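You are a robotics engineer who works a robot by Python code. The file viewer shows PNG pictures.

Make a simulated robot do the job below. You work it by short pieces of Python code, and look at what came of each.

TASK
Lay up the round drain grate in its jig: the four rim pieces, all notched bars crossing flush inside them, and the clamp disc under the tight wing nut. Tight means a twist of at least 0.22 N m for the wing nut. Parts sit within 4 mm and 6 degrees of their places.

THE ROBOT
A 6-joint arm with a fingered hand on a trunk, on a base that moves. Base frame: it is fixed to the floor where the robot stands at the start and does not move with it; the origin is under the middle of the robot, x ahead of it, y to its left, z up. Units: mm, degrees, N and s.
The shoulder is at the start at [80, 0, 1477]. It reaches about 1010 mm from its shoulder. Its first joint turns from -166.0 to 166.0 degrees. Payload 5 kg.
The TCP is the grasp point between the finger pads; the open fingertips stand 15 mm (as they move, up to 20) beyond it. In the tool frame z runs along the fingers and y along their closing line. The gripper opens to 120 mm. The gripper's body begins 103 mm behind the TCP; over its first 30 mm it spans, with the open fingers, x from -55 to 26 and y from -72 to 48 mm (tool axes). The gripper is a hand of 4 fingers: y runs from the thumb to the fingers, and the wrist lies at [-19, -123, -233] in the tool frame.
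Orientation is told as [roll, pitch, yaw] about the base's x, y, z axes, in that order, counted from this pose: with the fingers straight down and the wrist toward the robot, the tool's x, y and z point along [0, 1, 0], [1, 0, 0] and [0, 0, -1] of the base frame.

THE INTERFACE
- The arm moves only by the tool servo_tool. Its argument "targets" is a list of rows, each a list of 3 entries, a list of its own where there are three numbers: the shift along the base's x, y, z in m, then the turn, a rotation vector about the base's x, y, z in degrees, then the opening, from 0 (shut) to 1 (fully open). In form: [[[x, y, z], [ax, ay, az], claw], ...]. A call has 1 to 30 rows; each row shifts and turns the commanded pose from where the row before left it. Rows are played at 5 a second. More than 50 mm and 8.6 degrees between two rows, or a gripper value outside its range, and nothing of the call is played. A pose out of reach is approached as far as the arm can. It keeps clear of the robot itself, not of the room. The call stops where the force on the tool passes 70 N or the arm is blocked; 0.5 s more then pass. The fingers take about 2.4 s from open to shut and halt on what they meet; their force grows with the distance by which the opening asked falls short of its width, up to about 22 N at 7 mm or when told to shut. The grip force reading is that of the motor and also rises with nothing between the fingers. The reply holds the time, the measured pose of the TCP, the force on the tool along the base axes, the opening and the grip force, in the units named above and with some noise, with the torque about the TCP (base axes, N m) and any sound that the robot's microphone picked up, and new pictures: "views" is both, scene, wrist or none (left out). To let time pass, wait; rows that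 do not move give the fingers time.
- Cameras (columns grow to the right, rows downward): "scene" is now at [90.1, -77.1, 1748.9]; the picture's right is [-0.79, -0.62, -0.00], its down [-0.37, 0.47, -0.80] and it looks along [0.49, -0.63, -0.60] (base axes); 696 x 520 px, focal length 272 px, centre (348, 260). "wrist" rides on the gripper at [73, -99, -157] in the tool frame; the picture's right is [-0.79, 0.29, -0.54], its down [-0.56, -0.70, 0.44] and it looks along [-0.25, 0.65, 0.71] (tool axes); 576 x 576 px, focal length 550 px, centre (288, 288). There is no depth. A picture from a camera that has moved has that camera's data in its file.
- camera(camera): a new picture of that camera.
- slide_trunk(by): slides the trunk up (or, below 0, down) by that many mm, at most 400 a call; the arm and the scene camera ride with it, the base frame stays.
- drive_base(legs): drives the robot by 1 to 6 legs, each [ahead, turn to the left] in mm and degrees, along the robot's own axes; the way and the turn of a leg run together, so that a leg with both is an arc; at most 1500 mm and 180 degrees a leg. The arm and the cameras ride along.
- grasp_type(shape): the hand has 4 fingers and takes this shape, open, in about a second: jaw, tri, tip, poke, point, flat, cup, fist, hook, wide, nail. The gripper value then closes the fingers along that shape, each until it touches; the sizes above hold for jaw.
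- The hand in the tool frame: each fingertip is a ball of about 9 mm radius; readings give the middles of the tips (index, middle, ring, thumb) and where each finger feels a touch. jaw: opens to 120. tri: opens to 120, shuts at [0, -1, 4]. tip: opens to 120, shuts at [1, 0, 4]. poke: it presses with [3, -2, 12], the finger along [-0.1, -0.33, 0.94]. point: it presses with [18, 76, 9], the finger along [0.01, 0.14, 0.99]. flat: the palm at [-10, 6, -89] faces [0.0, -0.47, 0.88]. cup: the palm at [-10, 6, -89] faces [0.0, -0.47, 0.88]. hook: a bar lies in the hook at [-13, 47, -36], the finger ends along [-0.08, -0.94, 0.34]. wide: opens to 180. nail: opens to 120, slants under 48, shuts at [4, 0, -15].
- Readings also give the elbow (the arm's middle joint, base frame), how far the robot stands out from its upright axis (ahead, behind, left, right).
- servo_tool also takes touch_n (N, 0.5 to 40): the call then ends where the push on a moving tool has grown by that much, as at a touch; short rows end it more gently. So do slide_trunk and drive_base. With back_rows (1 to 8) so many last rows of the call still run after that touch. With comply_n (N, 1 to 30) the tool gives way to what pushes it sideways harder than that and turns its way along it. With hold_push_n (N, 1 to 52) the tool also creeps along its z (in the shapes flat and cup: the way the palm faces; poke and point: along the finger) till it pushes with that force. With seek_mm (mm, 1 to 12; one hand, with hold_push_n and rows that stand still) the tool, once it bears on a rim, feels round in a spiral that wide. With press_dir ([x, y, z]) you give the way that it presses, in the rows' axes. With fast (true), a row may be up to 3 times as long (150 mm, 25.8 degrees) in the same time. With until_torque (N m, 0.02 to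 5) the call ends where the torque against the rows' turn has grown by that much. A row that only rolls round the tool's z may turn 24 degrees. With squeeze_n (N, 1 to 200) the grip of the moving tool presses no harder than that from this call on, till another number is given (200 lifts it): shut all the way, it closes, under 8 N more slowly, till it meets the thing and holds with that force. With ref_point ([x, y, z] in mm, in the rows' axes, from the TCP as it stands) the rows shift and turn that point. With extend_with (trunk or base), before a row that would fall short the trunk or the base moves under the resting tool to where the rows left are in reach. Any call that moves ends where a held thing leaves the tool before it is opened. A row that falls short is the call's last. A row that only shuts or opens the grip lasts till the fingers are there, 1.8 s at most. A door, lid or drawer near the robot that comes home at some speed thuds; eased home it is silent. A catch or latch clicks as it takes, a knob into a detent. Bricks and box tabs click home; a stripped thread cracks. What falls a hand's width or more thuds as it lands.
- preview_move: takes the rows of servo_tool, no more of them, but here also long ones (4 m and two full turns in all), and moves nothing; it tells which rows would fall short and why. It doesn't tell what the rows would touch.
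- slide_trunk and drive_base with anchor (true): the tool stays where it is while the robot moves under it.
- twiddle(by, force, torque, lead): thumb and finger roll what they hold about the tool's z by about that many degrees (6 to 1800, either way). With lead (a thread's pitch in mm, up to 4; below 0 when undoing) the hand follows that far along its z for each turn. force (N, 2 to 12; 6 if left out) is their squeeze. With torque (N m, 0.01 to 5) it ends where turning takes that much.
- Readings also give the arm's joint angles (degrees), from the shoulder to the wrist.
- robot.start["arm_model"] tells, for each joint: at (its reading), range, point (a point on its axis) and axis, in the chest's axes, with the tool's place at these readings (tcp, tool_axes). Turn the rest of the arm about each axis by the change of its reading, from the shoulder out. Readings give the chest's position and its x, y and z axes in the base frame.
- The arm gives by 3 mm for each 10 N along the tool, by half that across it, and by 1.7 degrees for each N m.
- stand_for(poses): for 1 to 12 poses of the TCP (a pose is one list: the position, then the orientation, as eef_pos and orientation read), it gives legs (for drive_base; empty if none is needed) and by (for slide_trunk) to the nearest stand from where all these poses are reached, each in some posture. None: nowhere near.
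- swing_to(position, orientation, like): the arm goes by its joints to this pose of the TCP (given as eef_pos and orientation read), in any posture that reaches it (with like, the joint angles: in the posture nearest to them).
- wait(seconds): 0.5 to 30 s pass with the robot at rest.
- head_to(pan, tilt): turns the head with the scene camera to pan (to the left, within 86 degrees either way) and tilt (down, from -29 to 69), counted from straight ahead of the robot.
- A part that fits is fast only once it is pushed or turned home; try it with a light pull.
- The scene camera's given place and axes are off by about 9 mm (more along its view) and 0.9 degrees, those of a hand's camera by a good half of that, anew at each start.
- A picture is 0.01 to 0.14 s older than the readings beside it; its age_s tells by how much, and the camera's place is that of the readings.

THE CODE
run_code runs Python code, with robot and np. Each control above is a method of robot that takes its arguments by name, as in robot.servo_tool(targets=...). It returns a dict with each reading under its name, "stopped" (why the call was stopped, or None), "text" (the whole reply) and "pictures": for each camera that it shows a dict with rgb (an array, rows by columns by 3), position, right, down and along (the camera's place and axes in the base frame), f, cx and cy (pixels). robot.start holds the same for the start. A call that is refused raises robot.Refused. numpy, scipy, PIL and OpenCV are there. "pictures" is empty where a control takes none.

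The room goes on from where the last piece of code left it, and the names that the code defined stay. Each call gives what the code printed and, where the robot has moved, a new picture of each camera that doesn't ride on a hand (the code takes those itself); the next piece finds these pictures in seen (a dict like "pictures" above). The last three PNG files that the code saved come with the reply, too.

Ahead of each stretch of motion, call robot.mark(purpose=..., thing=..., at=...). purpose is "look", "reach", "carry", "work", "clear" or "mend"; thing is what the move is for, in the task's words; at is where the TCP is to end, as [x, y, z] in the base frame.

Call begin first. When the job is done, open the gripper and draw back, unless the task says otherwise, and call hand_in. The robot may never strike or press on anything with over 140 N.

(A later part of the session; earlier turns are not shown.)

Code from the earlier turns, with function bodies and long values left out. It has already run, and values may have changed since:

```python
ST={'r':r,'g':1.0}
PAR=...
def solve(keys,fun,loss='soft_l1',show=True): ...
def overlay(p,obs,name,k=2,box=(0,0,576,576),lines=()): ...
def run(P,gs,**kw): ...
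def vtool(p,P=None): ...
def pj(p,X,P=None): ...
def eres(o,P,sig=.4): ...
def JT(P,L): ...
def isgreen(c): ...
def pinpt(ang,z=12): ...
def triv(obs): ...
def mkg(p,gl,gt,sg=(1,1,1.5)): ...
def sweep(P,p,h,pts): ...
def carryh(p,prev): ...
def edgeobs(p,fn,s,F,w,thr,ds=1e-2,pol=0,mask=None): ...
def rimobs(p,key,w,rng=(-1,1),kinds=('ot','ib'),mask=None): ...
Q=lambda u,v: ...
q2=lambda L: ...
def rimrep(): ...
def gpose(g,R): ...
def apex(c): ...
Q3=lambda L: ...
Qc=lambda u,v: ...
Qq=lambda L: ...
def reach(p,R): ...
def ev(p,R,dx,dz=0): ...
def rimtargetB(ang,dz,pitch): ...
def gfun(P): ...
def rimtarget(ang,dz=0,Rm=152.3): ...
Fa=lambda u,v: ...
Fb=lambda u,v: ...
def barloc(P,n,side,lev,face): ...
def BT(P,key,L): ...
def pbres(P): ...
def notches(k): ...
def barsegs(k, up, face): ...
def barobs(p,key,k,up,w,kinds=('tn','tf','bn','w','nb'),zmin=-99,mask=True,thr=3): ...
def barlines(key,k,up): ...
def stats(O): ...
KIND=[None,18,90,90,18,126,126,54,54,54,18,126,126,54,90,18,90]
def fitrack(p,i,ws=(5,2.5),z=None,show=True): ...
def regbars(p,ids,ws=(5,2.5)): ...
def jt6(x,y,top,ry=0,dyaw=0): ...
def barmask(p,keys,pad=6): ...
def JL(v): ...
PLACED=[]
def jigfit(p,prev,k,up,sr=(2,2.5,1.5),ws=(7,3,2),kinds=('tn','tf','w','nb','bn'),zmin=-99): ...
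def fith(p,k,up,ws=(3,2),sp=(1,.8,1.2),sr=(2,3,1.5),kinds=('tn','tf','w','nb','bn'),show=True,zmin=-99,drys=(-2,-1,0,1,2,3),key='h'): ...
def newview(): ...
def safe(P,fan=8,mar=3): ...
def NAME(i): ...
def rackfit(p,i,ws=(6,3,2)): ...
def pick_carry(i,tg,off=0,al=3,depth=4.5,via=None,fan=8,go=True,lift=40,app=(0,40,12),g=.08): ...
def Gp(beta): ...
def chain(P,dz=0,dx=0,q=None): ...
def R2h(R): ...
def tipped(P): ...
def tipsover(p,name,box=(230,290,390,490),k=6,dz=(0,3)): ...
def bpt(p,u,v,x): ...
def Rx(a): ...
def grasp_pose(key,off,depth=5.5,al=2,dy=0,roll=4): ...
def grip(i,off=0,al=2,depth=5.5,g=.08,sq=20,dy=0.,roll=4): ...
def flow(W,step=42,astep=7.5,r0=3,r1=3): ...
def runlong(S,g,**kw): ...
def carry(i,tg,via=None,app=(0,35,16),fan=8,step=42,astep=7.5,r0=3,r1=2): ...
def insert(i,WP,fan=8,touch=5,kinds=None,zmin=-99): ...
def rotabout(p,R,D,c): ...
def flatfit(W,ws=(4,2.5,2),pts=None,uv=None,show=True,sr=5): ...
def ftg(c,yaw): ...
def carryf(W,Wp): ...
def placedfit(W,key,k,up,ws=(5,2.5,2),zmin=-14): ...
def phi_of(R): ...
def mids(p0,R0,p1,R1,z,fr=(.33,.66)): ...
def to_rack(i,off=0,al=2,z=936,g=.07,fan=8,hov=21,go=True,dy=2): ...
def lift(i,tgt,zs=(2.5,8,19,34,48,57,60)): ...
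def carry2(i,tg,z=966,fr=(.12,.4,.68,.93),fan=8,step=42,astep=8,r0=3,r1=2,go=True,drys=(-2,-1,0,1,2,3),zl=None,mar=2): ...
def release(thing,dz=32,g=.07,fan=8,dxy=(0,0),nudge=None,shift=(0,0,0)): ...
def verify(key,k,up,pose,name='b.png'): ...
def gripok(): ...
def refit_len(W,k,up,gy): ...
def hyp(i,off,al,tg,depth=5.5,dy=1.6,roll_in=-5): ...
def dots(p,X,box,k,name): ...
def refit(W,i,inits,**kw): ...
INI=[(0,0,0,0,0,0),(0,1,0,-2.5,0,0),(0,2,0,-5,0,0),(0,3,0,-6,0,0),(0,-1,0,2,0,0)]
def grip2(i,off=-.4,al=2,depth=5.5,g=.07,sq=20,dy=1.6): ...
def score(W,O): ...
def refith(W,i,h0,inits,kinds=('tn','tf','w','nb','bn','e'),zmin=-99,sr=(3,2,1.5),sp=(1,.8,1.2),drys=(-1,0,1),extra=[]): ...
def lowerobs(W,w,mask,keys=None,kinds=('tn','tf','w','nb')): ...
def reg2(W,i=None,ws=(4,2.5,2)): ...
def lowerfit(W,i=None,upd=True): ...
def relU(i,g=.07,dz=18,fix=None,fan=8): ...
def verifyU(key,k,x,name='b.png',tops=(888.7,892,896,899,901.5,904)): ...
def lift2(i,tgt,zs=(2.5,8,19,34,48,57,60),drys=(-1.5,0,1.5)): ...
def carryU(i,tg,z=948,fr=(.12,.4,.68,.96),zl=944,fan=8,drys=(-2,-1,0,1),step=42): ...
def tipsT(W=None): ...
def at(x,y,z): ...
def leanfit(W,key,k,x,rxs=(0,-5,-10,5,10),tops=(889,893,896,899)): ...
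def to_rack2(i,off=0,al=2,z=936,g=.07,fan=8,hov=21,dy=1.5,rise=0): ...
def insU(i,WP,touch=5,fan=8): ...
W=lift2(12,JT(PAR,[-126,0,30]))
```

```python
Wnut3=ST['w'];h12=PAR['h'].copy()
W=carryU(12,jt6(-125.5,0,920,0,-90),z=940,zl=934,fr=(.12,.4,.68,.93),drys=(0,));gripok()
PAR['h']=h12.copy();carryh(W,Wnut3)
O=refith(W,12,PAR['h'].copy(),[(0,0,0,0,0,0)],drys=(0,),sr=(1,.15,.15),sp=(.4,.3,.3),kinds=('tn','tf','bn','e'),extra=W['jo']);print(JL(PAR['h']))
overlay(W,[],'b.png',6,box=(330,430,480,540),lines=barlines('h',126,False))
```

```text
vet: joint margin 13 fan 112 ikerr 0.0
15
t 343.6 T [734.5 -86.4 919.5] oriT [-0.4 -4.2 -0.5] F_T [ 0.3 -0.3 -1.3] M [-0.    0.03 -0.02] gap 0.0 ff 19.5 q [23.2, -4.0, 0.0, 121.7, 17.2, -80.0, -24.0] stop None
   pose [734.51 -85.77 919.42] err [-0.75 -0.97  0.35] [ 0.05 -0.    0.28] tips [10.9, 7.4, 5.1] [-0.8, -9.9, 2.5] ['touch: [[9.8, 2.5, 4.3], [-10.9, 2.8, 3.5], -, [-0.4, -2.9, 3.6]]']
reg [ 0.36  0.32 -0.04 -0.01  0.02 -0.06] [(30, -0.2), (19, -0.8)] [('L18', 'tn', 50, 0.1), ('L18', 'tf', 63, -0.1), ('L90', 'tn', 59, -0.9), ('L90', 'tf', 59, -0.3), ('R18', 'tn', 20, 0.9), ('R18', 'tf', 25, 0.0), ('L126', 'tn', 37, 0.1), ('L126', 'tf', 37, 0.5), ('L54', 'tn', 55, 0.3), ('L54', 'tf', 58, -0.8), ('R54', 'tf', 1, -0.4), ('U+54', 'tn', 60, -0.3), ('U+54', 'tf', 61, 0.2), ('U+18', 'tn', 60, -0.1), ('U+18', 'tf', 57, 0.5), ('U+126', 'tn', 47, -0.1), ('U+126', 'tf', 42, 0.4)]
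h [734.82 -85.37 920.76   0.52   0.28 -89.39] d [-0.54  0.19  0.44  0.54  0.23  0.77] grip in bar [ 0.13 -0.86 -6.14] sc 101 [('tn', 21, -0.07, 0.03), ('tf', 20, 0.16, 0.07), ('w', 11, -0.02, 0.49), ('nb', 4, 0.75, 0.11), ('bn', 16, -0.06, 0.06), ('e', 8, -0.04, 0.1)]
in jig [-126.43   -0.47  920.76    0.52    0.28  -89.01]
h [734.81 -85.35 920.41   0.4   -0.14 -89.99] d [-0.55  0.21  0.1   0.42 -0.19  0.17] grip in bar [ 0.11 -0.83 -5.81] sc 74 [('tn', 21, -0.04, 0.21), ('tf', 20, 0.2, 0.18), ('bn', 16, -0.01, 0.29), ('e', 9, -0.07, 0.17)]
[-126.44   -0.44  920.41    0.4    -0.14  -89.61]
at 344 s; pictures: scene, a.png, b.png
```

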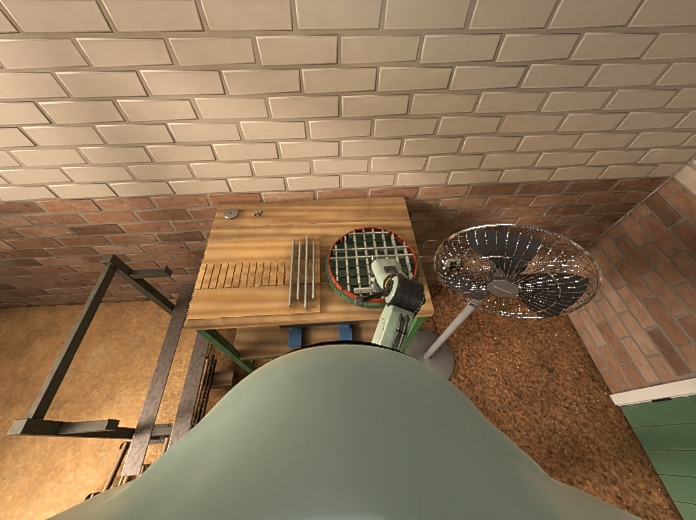

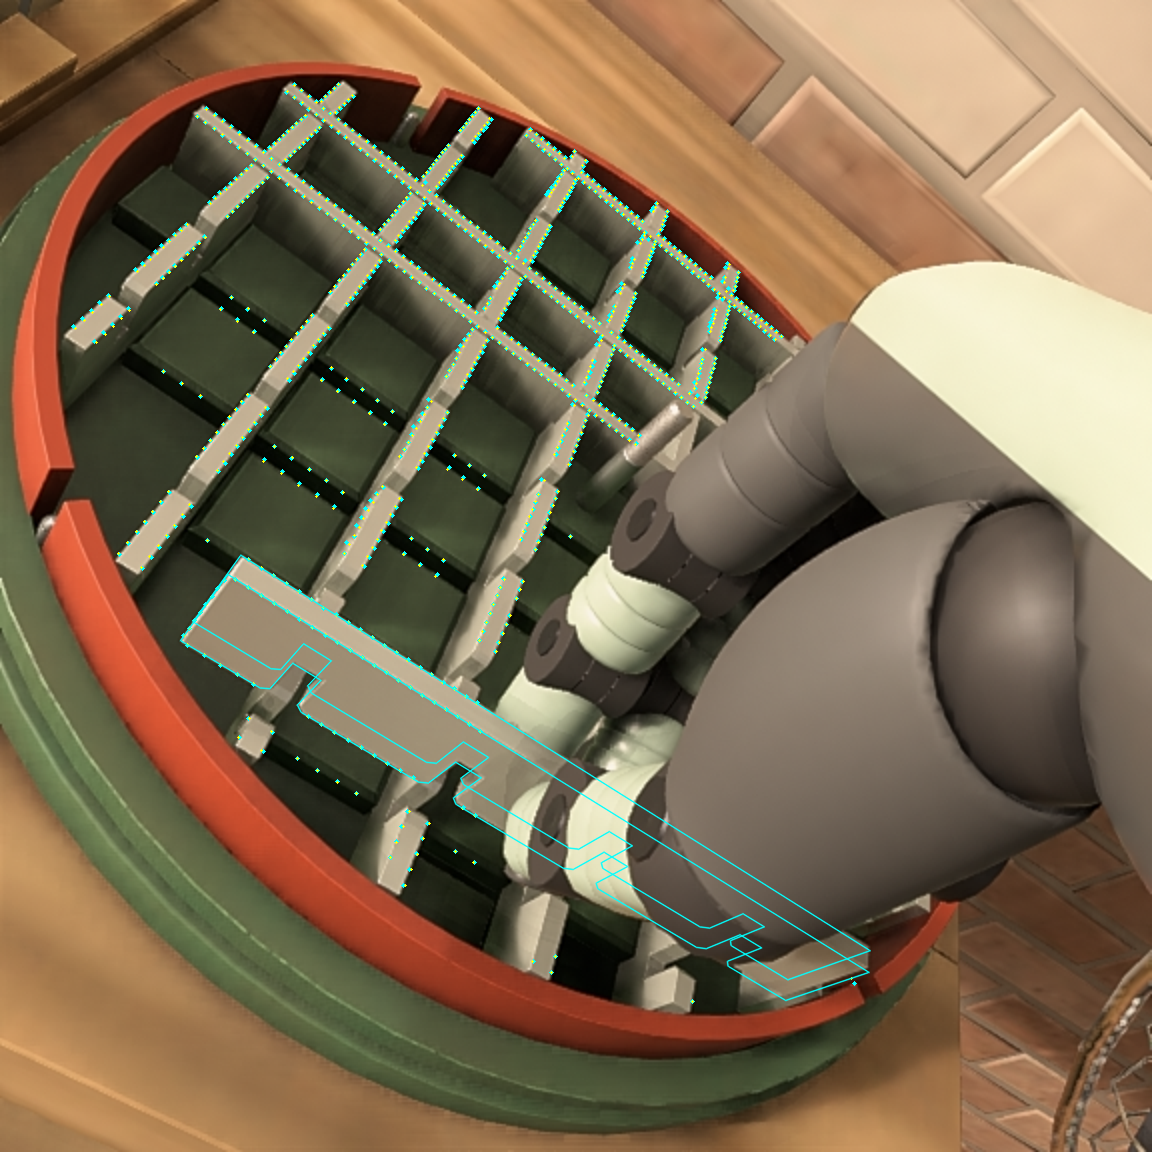

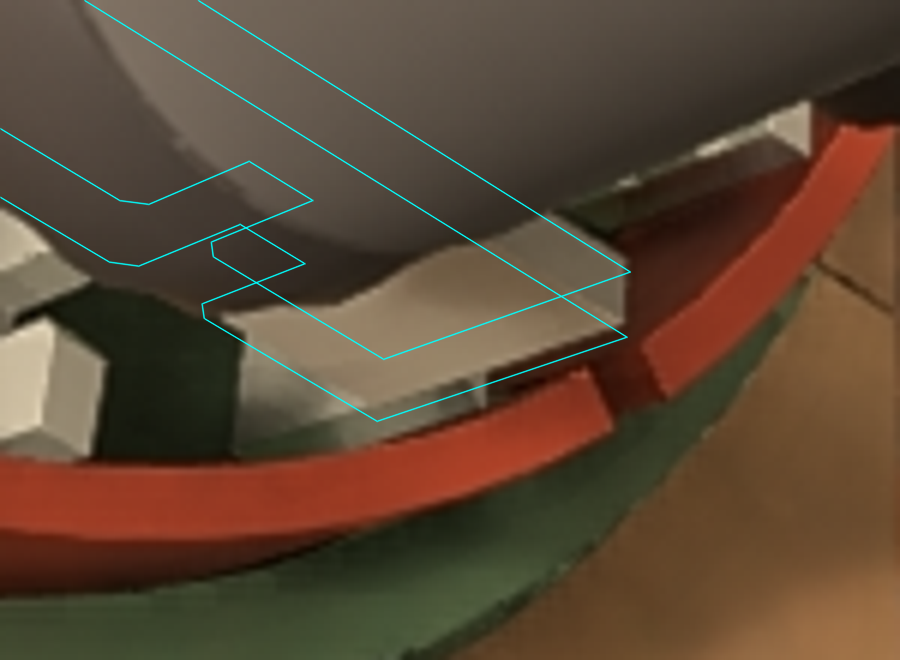

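```python
def fitpts(W,i,pts,kinds=('tn','tf','bn','e'),zmin=-99):
    k=KIND[i];h0=PAR['h'].copy();X=np.array([p[0] for p in pts],float);U=np.array([p[1] for p in pts],float)
    for w in(3,2):
        O=barobs(W,'h',k,False,w,kinds,zmin=zmin)
        solve(['h'],lambda P:[eres(o,P) for o in O]+[((pj(W,BT(P,'h',X),P)-U)/.4).ravel(),(P['h']-h0)/[1,1,.7,1.5,1,1]],show=False)
    print(JL(PAR['h']),stats(O),np.round(pj(W,BT(PAR,'h',X))-U,1).tolist())
fitpts(W,12,[((75.4,2.45,0),(330+626/6,430+259/6)),((75.4,-2.45,0),(330+624/6,430+323/6))])
overlay(W,[],'b.png',6,box=(330,430,480,540),lines=barlines('h',126,False))
```

```text
[-126.11   -0.45  920.41    0.37    0.18  -89.01] [('tn', 21, -0.06, 0.07), ('tf', 20, 0.21, 0.1), ('bn', 16, -0.01, 0.09), ('e', 8, 0.0, 0.09)] [[0.0, -0.0], [-0.1, 0.2]]
at 344 s; pictures: b.png
```

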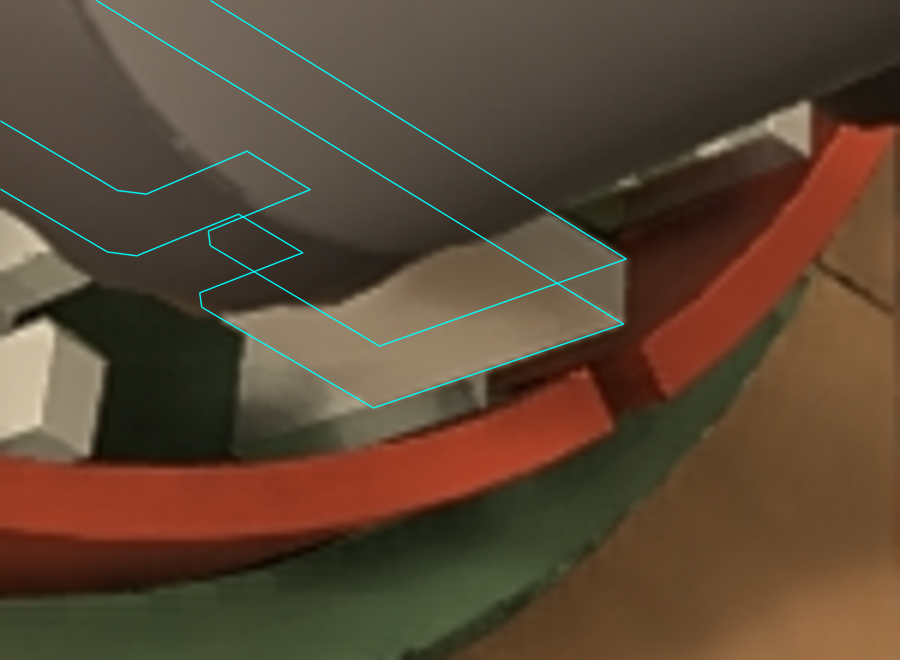

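```python
W=insU(12,[(-125.4,-.1,916,0),(-125.6,-.1,911,0),(-125.9,-.1,907,0),(-126,-.1,903.5,0)])
overlay(W,[],'b.png',6,box=(330,430,480,540),lines=barlines('h',126,False))
```

```text
vet: joint margin 25 fan 111 ikerr 0.0
t 344.7 T [736.2 -87.3 904.1] oriT [-0.5 -3.9 -1.5] F_T [ 0.5 -0.3  1.8] M [ 0.04 -0.05 -0.02] gap 0.0 ff 19.5 q [22.7, -4.7, 0.0, 119.8, 16.2, -77.5, -23.4] stop None
   pose [735.62 -86.3  904.15] err [ 0.64 -1.19  1.67] [0.13 0.   0.04] tips [10.9, 7.4, 5.1] [-0.5, -9.7, 3.8] ['touch: [[12.4, 4.1, 7.3], [-11.0, 2.8, 4.4], -, [0.2, -3.6, 3.9]]']
reg [-0.45  1.16 -0.86 -0.11  0.05 -0.03] [(30, -0.16), (17, -1.02)] [('L18', 'tn', 53, 0.2), ('L18', 'tf', 54, -0.1), ('L90', 'tn', 59, -0.9), ('L90', 'tf', 59, -0.3), ('R18', 'tn', 20, 0.4), ('R18', 'tf', 24, 0.1), ('L126', 'tn', 37, 0.0), ('L126', 'tf', 37, 0.5), ('L54', 'tn', 43, 0.4), ('L54', 'tf', 60, -0.7), ('R54', 'tn', 2, -1.4), ('R54', 'tf', 1, -0.1), ('U+54', 'tn', 62, -0.3), ('U+54', 'tf', 61, 0.3), ('U+18', 'tn', 60, -0.1), ('U+18', 'tf', 61, 0.5), ('U+126', 'tn', 50, -0.0), ('U+126', 'tf', 43, 0.5)]
h [735.4  -85.08 904.34   0.4    0.12 -90.48] d [-0.04 -0.05  0.03  0.44  0.1  -0.11] grip in bar [ 0.1  -1.16 -5.82] sc 50 [('tn', 21, -0.05, 0.08), ('tf', 20, 0.19, 0.08), ('e', 4, 0.03, 0.01)]
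in jig [-125.85   -0.17  904.34    0.4     0.12  -90.11]
at 345 s; pictures: scene, a.png, b.png
```

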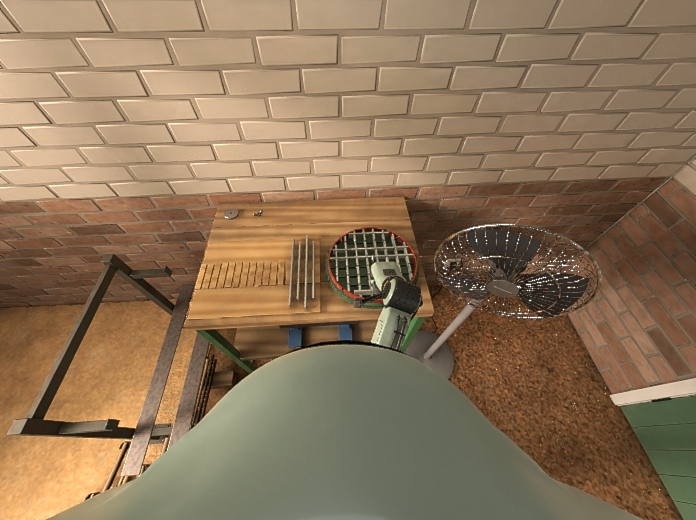

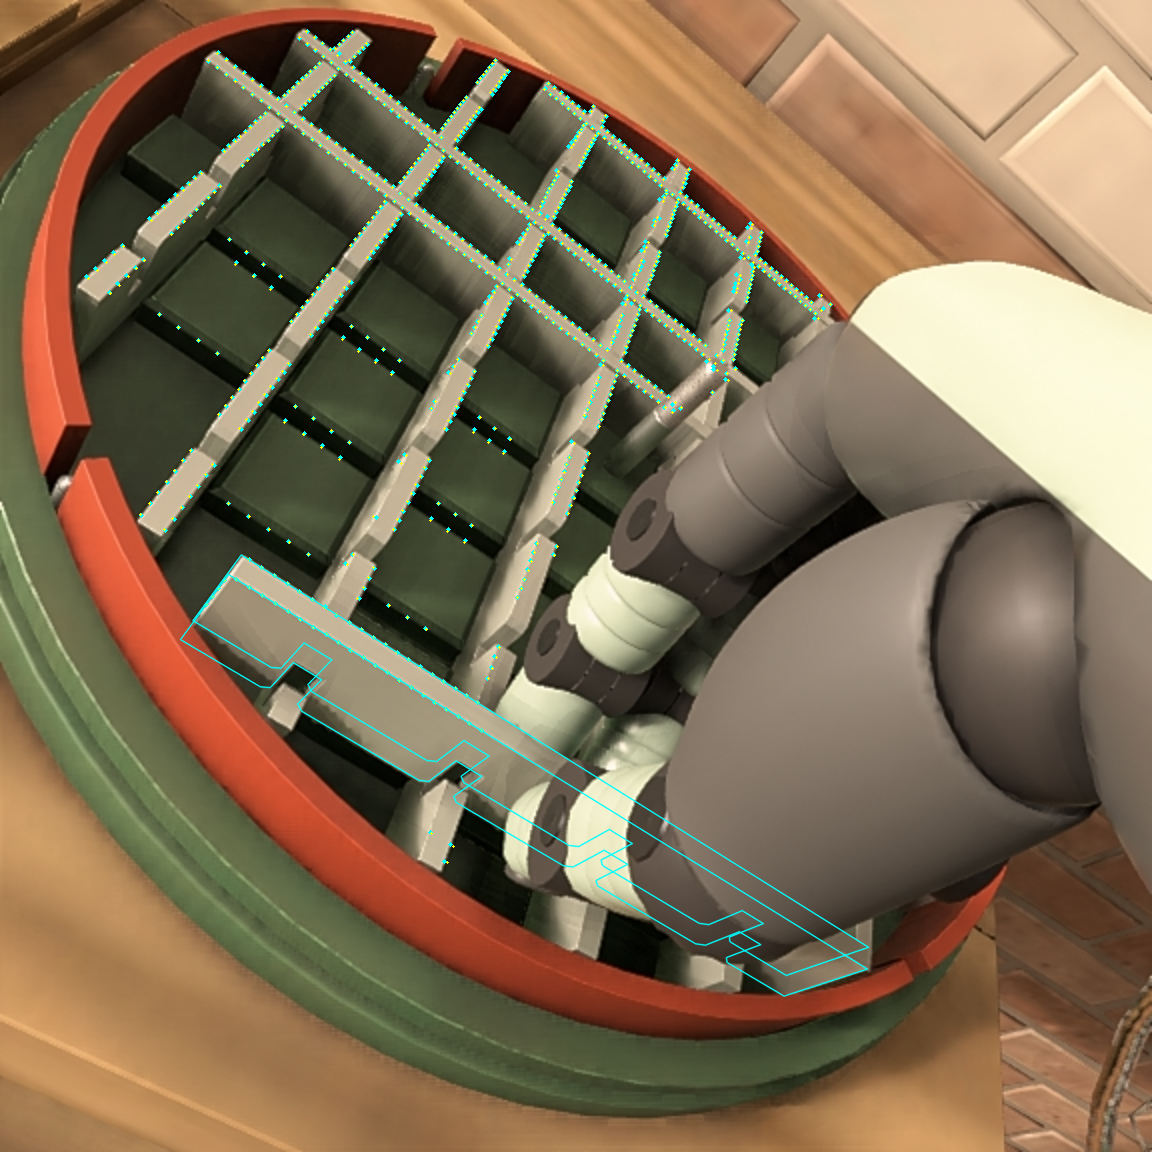

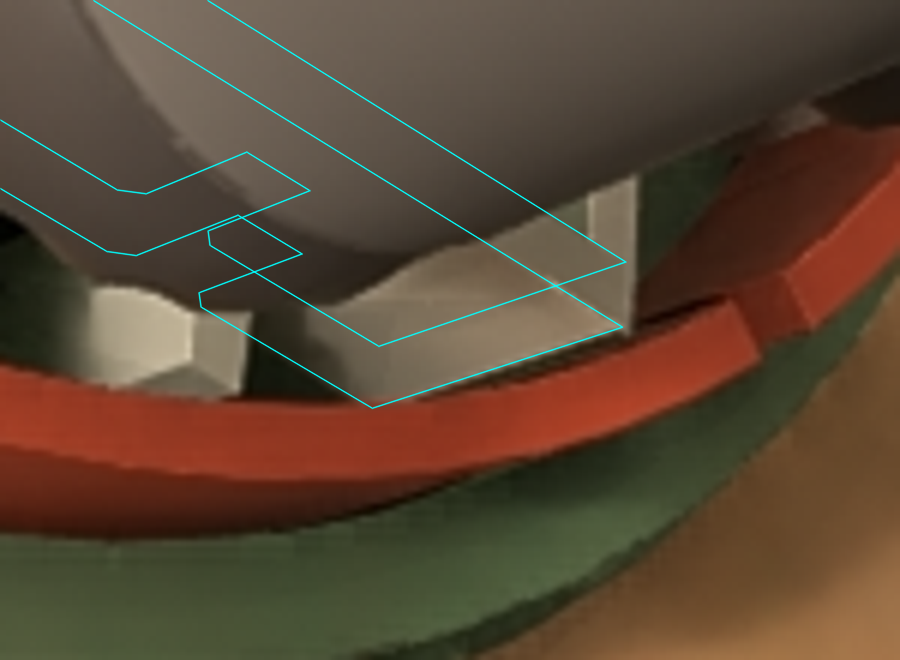

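```python
r=relU(12,dz=16)
W=verifyU('U-126',126,-126)
```

```text
vet: joint margin 25 fan 111 ikerr 0.0
t 346.6 T [734.4 -85.4 919.5] oriT [-0.5 -3.9 -1.5] F_T [ 0.7 -1.   0.1] M [ 0.02 -0.01 -0.01] gap 9.7 ff 0.1 q [22.7, -3.9, 0.0, 121.7, 16.0, -80.1, -22.6] stop None
   pose [734.57 -85.21 919.29] err [-0.6  -0.07  0.01] [ 0.1  -0.08  0.  ] tips [11.3, 12.9, 3.5] [-0.8, -14.0, 2.3] []
reg [ 0.52  0.01 -0.24 -0.11  0.05 -0.  ] [(33, -0.17), (25, -0.83)] [('L18', 'tn', 53, 0.3), ('L18', 'tf', 66, -0.0), ('L90', 'tn', 58, -1.0), ('L90', 'tf', 59, -0.4), ('R18', 'tn', 22, 0.9), ('R18', 'tf', 24, 0.1), ('L126', 'tn', 37, 0.1), ('L126', 'tf', 37, 0.5), ('L54', 'tn', 47, 0.3), ('L54', 'tf', 62, -0.8), ('R54', 'tn', 1, -0.9), ('U+54', 'tn', 61, -0.3), ('U+54', 'tf', 62, 0.3), ('U+18', 'tn', 60, -0.0), ('U+18', 'tf', 59, 0.5), ('U+126', 'tn', 49, -0.1), ('U+126', 'tf', 45, 0.4)]
U-126 [-126.05   -0.69  887.88    0.28    0.17  -89.99] sc 54 [('tn', 28, -0.05, 0.04), ('tf', 27, 0.19, 0.07), ('e', 1, 0.34, 0.0)]
at 347 s; pictures: scene, b.png
```

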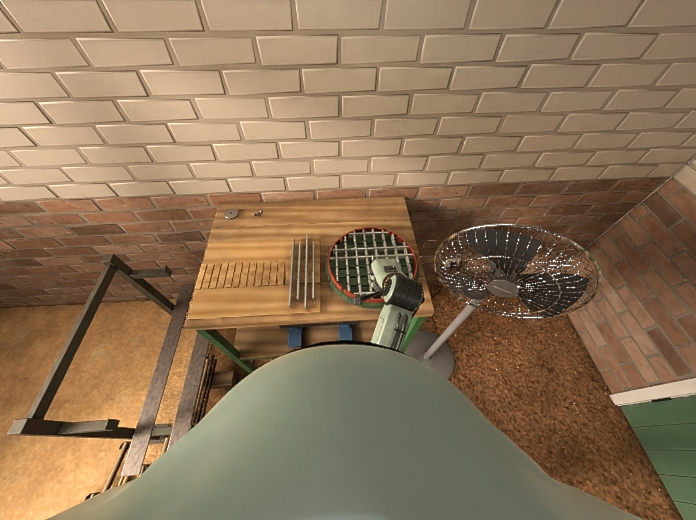

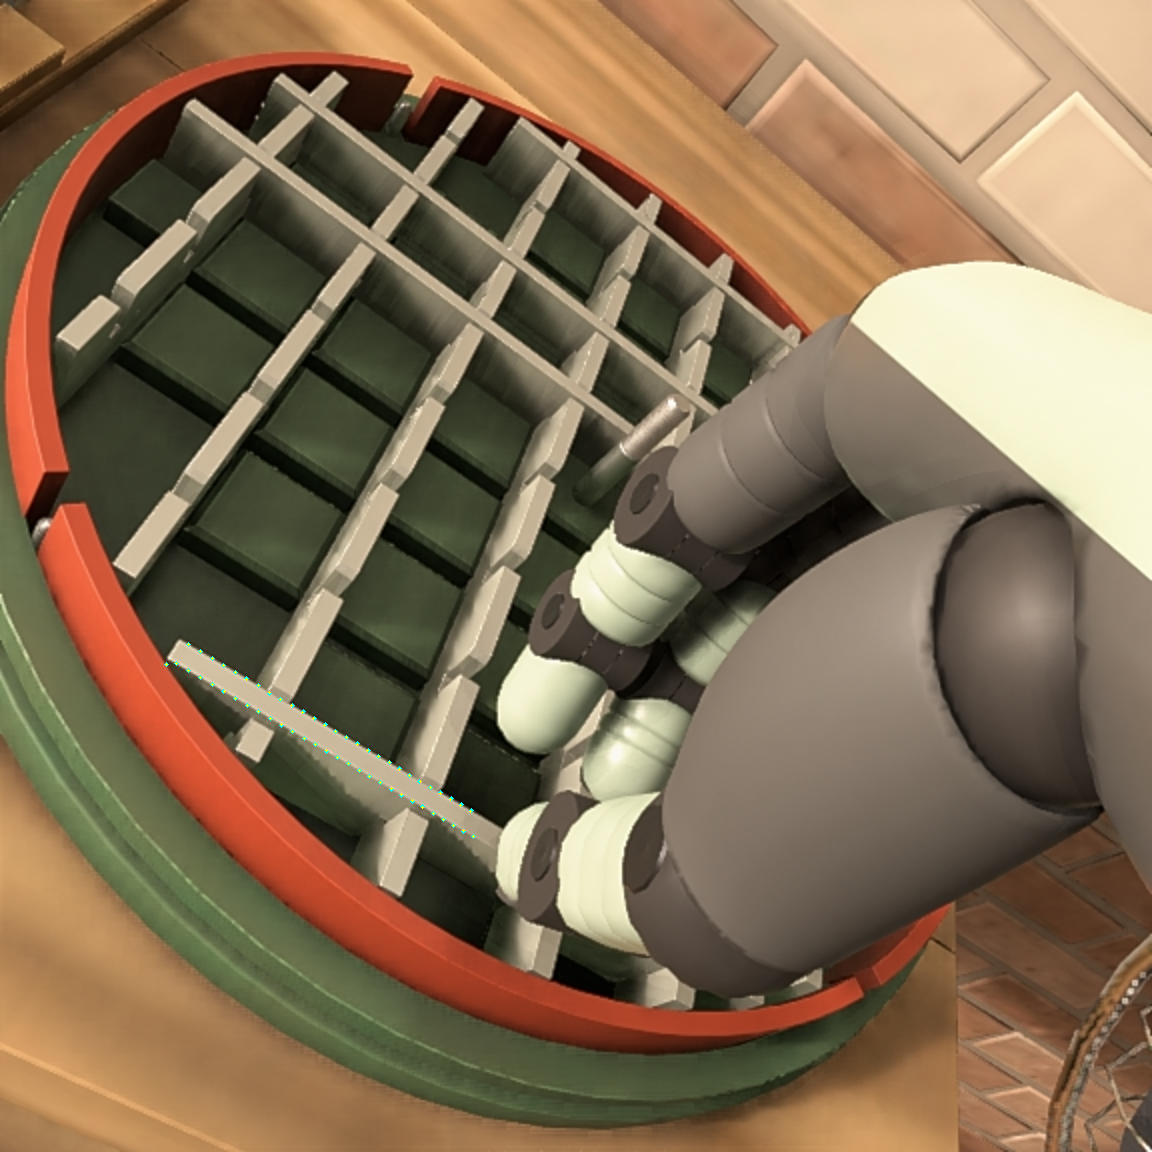

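```python
PLACED.append(('U-126',126));PAR['U-126']=jt6(-126.1,-.3,888.3,0,-90)
lowerfit(ST['w'],None)
W=to_rack2(13,off=0,z=926,dy=1.3)
```

```text
L18 [  0.4   17.43 888.7    0.     0.     0.23] -> [  0.4   17.57 888.7    0.    -0.     0.2 ] 132
L90 [ -0.    90.34 888.7    0.    -0.    -0.35] -> [  0.    89.92 888.7    0.     0.    -0.39] 118
R90 [ -0.77 -89.88 888.7    0.25   0.     0.04] -> [ -0.77 -89.88 888.7    0.25   0.     0.04] 0
R18 [ -0.11 -18.57 888.7    2.93  -0.     0.09] -> [ -0.11 -18.27 888.7    2.93   0.     0.15] 45
L126 [  0.05 125.91 888.52  -0.14   1.03   0.09] -> [  0.05 125.96 888.7   -0.14   0.    -0.43] 74
R126 [   0.31 -125.95  888.38   -2.21    0.17  180.1 ] -> [   0.31 -125.95  888.38   -2.21    0.17  180.1 ] 0
L54 [  0.02  53.94 888.7   -0.22  -0.     0.12] -> [  0.02  54.05 888.7   -0.22   0.     0.12] 123
R54 [  0.51 -54.22 888.7   -2.87  -0.   179.87] -> [  0.51 -53.44 888.7   -2.87  -0.   179.9 ] 3
U+54 [ 53.9  -0.  888.3   0.    0.  -90. ] -> [ 53.11  -0.01 888.7    0.     0.   -90.01] 125
U+18 [ 17.6  -0.  888.4   0.    0.  -90. ] -> [ 17.32  -0.   888.7    0.     0.   -90.02] 119
U+126 [125.9   0.  888.3   0.    0.  -90. ] -> [125.24  -0.   888.7    0.     0.   -90.04] 94
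U-126 [-126.1   -0.3  888.3    0.     0.   -90. ] -> [-126.52   -0.3   888.7     0.      0.    -90.04] 56
vet: joint margin 15 fan 111 ikerr 0.0
14
t 349.7 T [849.7 198.7 903. ] oriT [-1.8 -0.  89.6] F_T [ 0.5 -0.3  0.3] M [-0.07  0.02 -0.03] gap 9.7 ff 0.0 q [-6.8, 27.0, 0.0, 78.7, 37.4, -99.1, -79.1] stop None
   pose [848.6  199.   903.38] err [ 1.03  0.2  -1.12] [ 0.02  0.14 -0.02] tips [11.3, 12.9, 3.5] [-0.4, -13.5, 3.1] []
b13 [848.35 197.16 884.14   0.97   0.03  -0.34] d [ 0.63  0.86 -0.16  0.97  0.03  0.05] sc 209 [('tn', 64, -0.06, 0.13), ('tf', 63, 0.01, 0.13), ('e', 5, -0.27, 0.08), ('w', 20, 0.1, 0.3), ('nb', 8, -0.0, 0.19)]
at 350 s; pictures: scene, a.png
```

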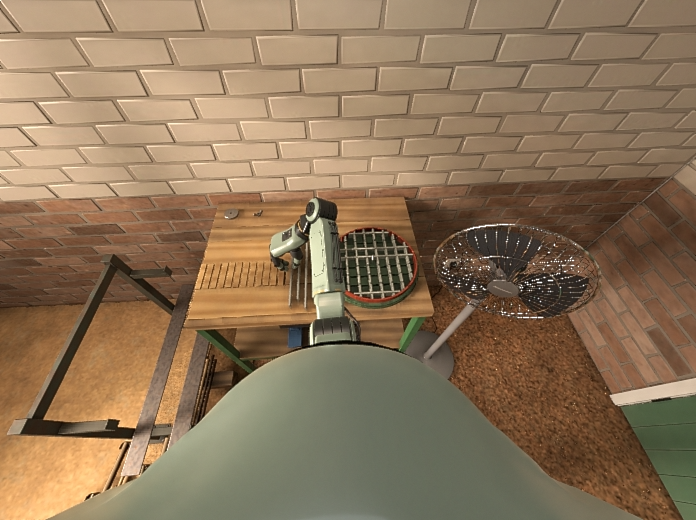

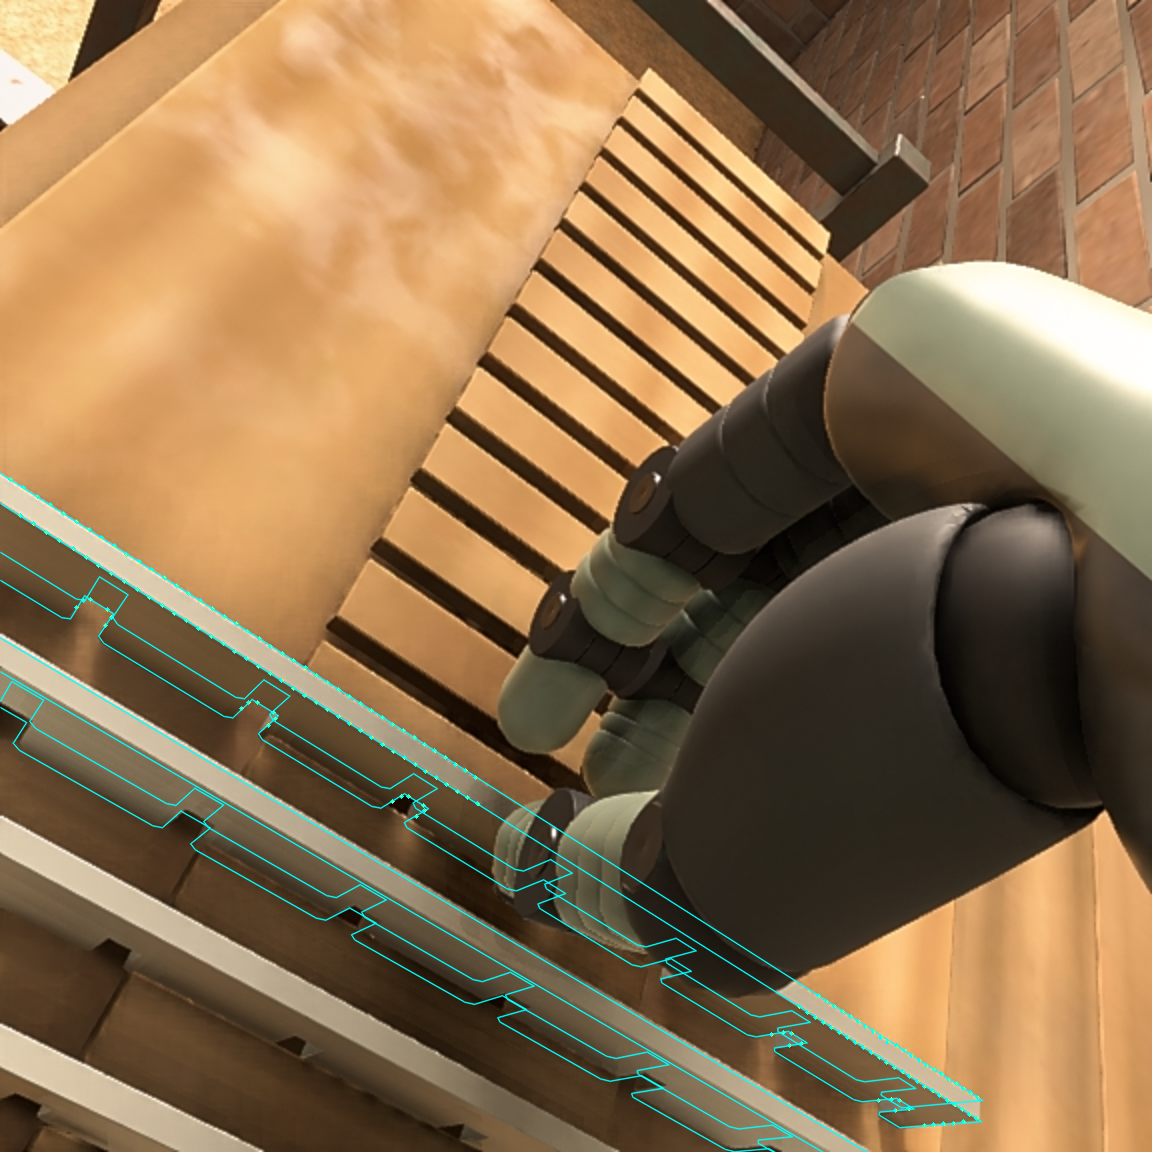

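```python
for k_,x_ in(('U+54',53.7),('U+18',17.7),('U+126',125.8),('U-126',-126.2)): PAR[k_]=jt6(x_,0,888.3,0,-90)
O=rackfit(ST['w'],14);overlay(ST['w'],O,'a.png',2,lines=barlines('b14',90,False))
```

```text
b14 [848.19 172.04 884.33   0.25   0.    -0.37] d [0.64 0.74 0.03 0.25 0.   0.02] sc 215 [('tn', 72, 0.04, 0.11), ('tf', 77, -0.04, 0.08), ('w', 16, -0.03, 0.07), ('nb', 9, 0.11, 0.12)]
at 350 s; pictures: a.png
```

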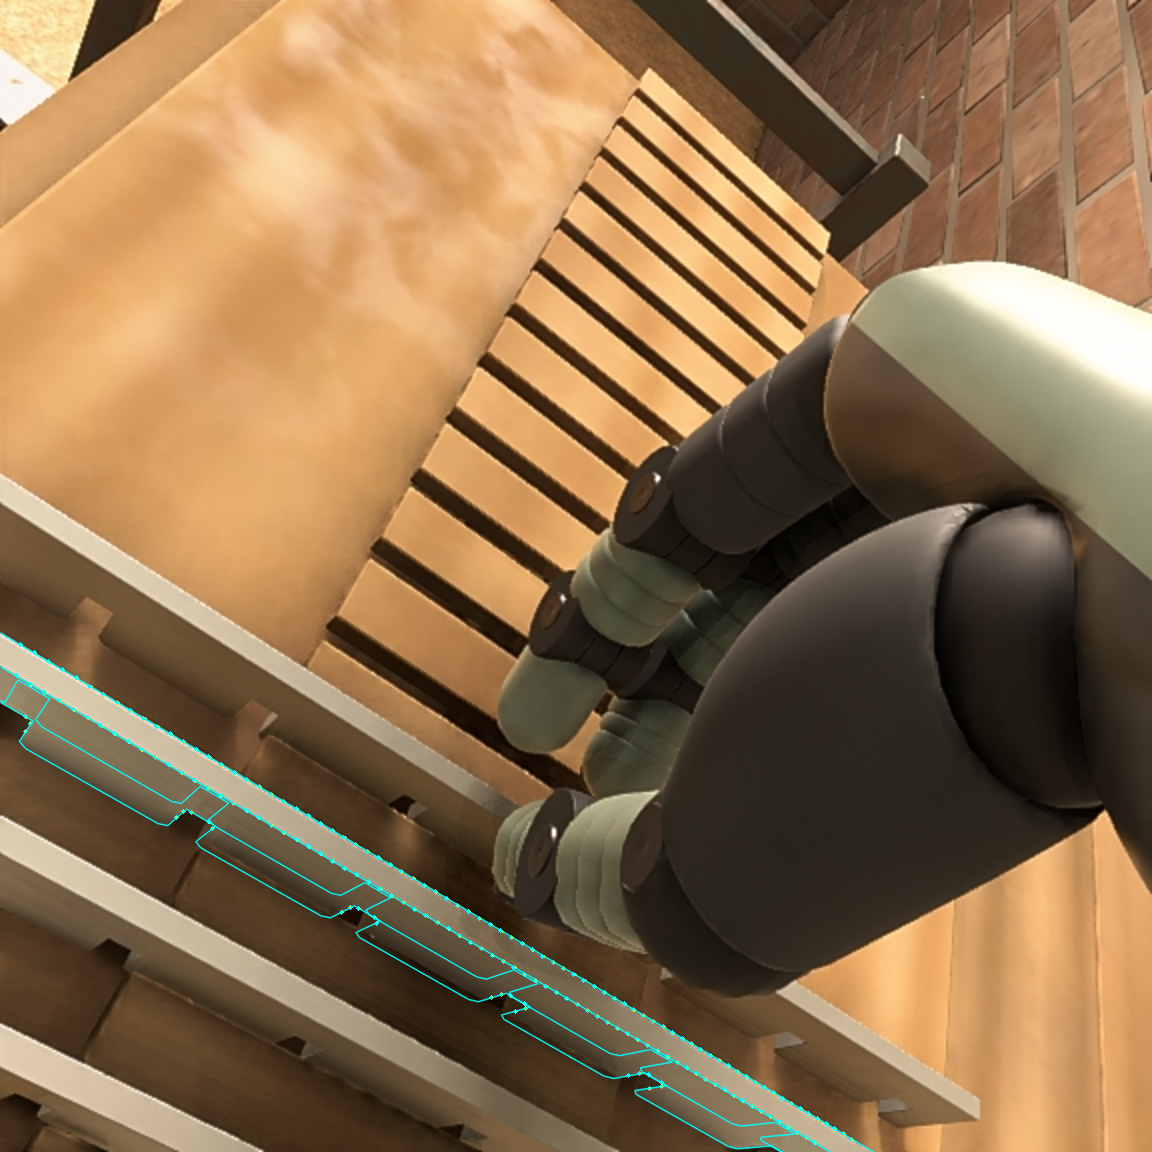

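```python
W=grip2(13,off=-.3,dy=1.3,depth=5.0);gripok()
W=lift2(13,JT(PAR,[-54,0,30]));gripok()
```

```text
vet: joint margin 16 fan 277 ikerr 0.0
t 351.6 T [847.6 200.2 884.9] oriT [-2.  -0.1 89.5] F_T [0.4 0.1 1.5] M [ 0.    0.02 -0.01] gap 2.0 ff 18.1 q [-6.8, 26.4, 0.0, 76.3, 37.2, -96.6, -80.8] stop None
   pose [847.42 200.01 884.8 ] err [-0.48  0.26  0.94] [ 0.1   0.04 -0.19] tips [11.8, 7.3, 5.2] [0.4, -14.0, 3.7] ['touch: [[12.2, 0.1, 4.8], -, -, [-0.4, -7.6, 2.7]]']
[[11.8, 7.3, 5.2], [-12.0, 8.4, 5.2], [-32.8, -8.5, -65.7], [0.4, -14.0, 3.7]]
h [848.01 197.44 884.49   0.49   0.11  -0.3 ] d [-0.34  0.27  0.35 -0.48  0.08  0.03] grip in bar [-0.44  1.33 -4.41] sc 211 [('tn', 63, -0.03, 0.07), ('tf', 61, -0.0, 0.06), ('e', 6, -0.13, 0.18), ('w', 20, 0.08, 0.29), ('nb', 10, 0.22, 0.15)]
Traceback (most recent call last):
  File "code225", line 1, in <module>
    W=grip2(13,off=-.3,dy=1.3,depth=5.0);gripok()
                                         ~~~~~~^^
  File "code161", line 3, in gripok
    assert ok,(r['finger_force'],r['touch'],f)
           ^^
AssertionError: (18.1, [[12.2, 0.1, 4.8], None, None, [-0.4, -7.6, 2.7]], array([[ 11.8,   7.3,   5.2],
       [-12. ,   8.4,   5.2],
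       [-32.8,  -8.5, -65.7],
       [  0.4, -14. ,   3.7]]))
at 352 s; pictures: scene, a.png
```

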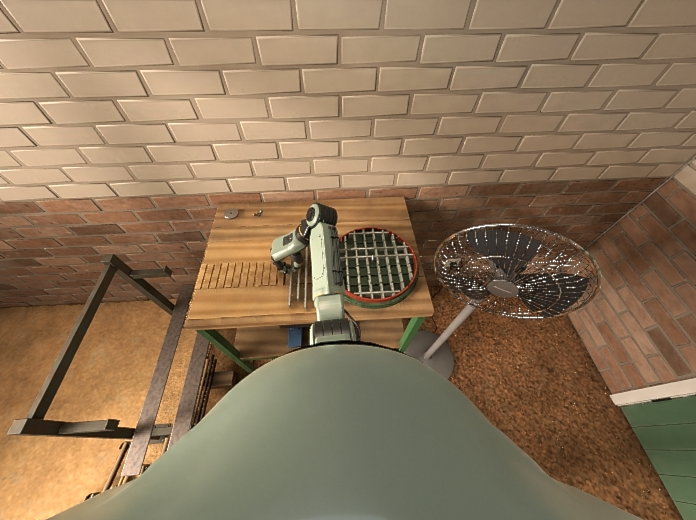

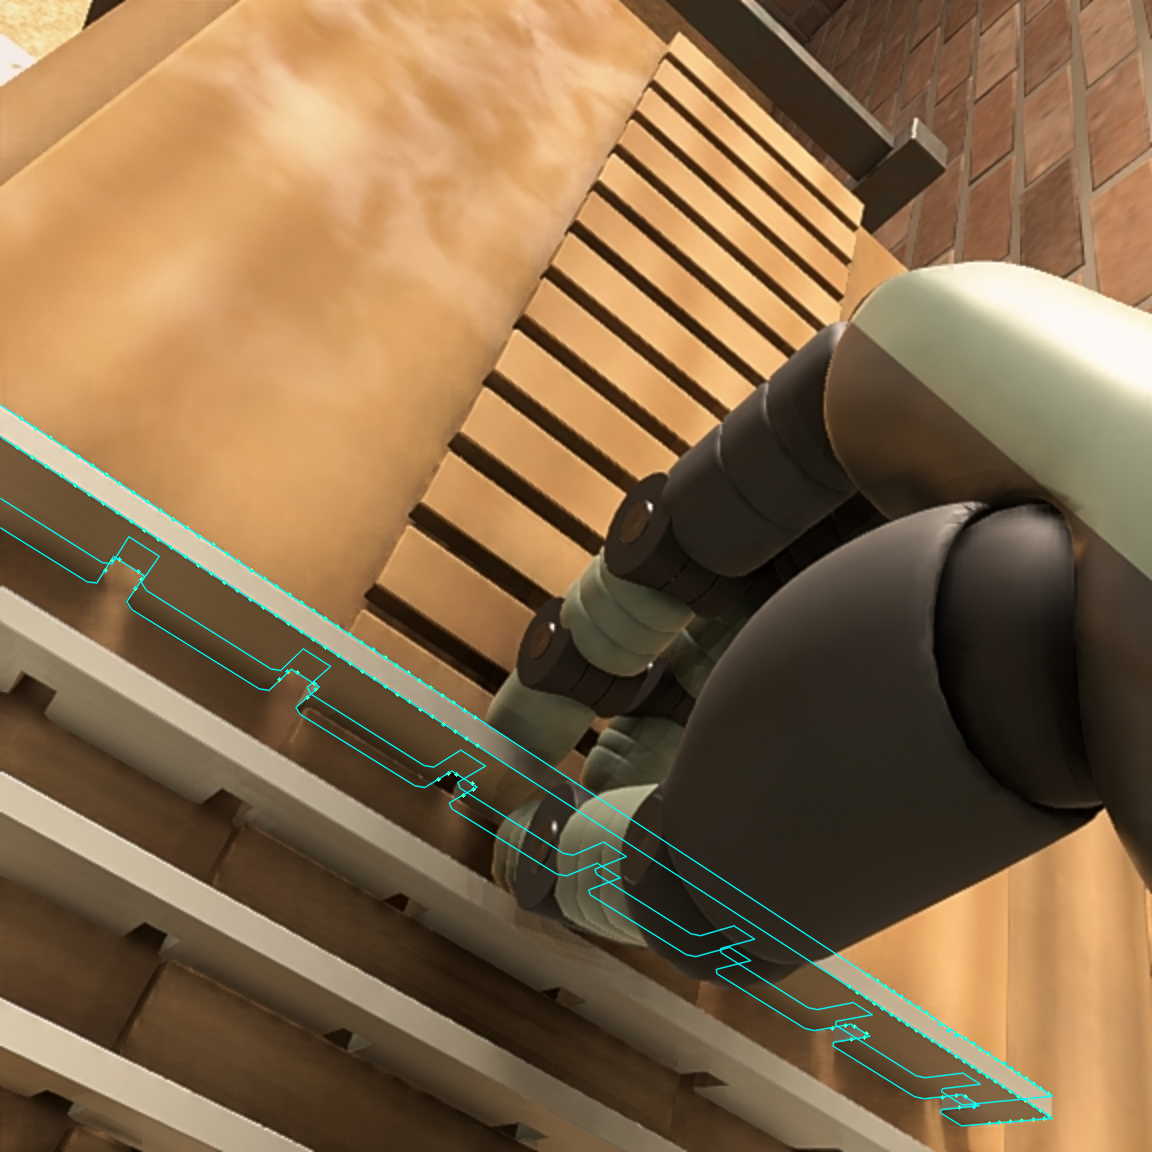

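```python
p0,R0=vtool(ST['w'])
r=run([(p0,R0)]*3,[0,0]);W=newview();print(r['fingertips']);refit(W,13,INI)
```

```text
t 352.6 T [847.3 200.  884.4] oriT [-2.  -0.1 89.5] F_T [-0.3 -0.8  0. ] M [ 0.02 -0.05  0.06] gap 1.0 ff 19.9 q [-6.8, 26.4, 0.0, 76.3, 37.2, -96.6, -80.9] stop None
   pose [847.26 199.87 884.49] err [-0.16 -0.14 -0.3 ] [-0.   -0.03  0.06] tips [11.0, 7.6, 4.7] [-0.2, -10.1, 2.9] ['mean force: [-1.12, 0.24, -0.28]', 'touch: [[11.2, 2.2, 4.4], [-12.3, 2.9, 4.2], -, [-0.4, -3.0, 4.2]]']
[[11.0, 7.6, 4.7], [-12.4, 7.5, 5.0], [-32.9, -7.1, -76.2], [-0.2, -10.1, 2.9]]
h [848.23 199.41 884.6   -3.12   0.1   -0.46] d [-0.12  2.25  0.46 -4.1   0.07 -0.13] grip in bar [-0.8  -0.48 -4.84] sc 212 [('tn', 64, -0.02, 0.05), ('tf', 62, -0.08, 0.07), ('e', 6, -0.13, 0.14), ('w', 20, 0.1, 0.3), ('nb', 9, 0.32, 0.14)]
at 353 s; pictures: scene, a.png
```

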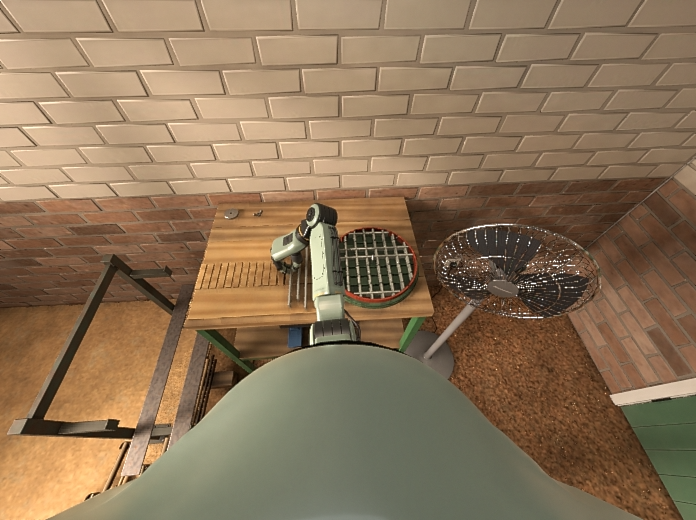

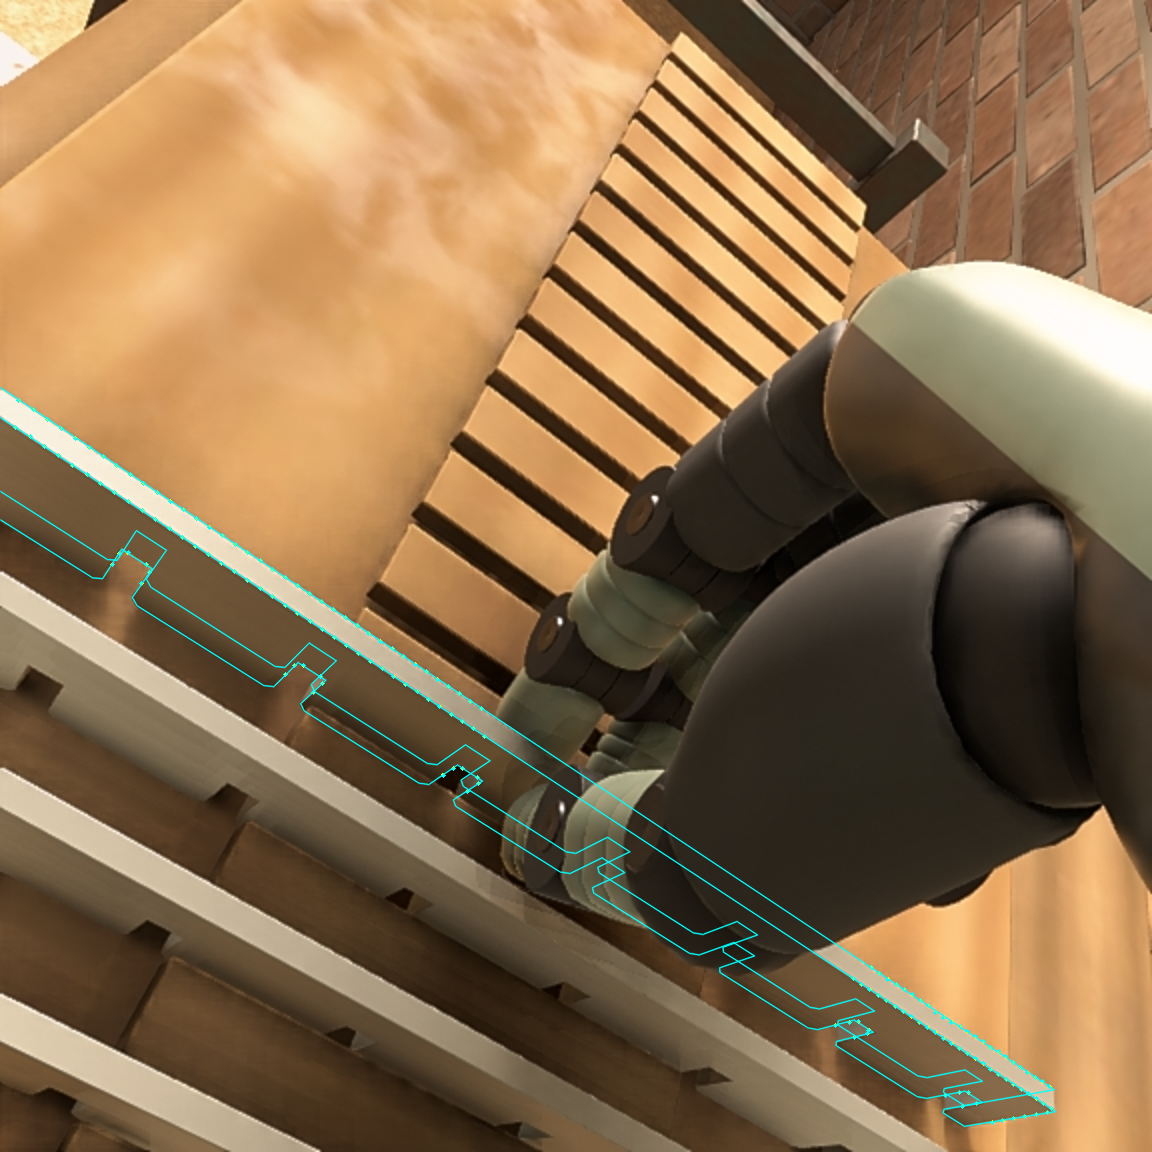

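```python
gripok();W=lift2(13,JT(PAR,[-54,0,30]));gripok()
```

```text
vet: joint margin 11 fan 276 ikerr 0.0
t 354.4 T [847.8 198.7 945.2] oriT [-2.  -0.1 89.3] F_T [ 0.2 -0.1 -2.2] M [ 0.01 -0.01 -0.03] gap 1.1 ff 19.7 q [-6.8, 28.1, 0.0, 83.9, 38.2, -103.9, -75.1] stop None
   pose [847.35 199.01 944.93] err [ 0.1  -0.86  0.44] [-0.01  0.02 -0.13] tips [11.0, 7.6, 4.7] [-0.2, -10.1, 2.9] ['touch: [[11.4, 1.8, 3.9], [-12.4, 1.3, 4.2], -, [0.7, -3.4, 4.0]]']
h [848.53 198.76 944.6   -3.44   0.2   -2.63] d [ 0.21  0.21 -0.44 -0.3   0.08 -2.03] grip in bar [-0.97 -0.73 -4.42] sc 267 [('tn', 65, -0.11, 0.04), ('tf', 64, -0.03, 0.08), ('w', 30, -0.02, 0.27), ('nb', 9, 0.64, 0.05), ('bn', 37, 0.09, 0.04), ('e', 6, -0.04, 0.01)]
at 354 s; pictures: scene, a.png
```

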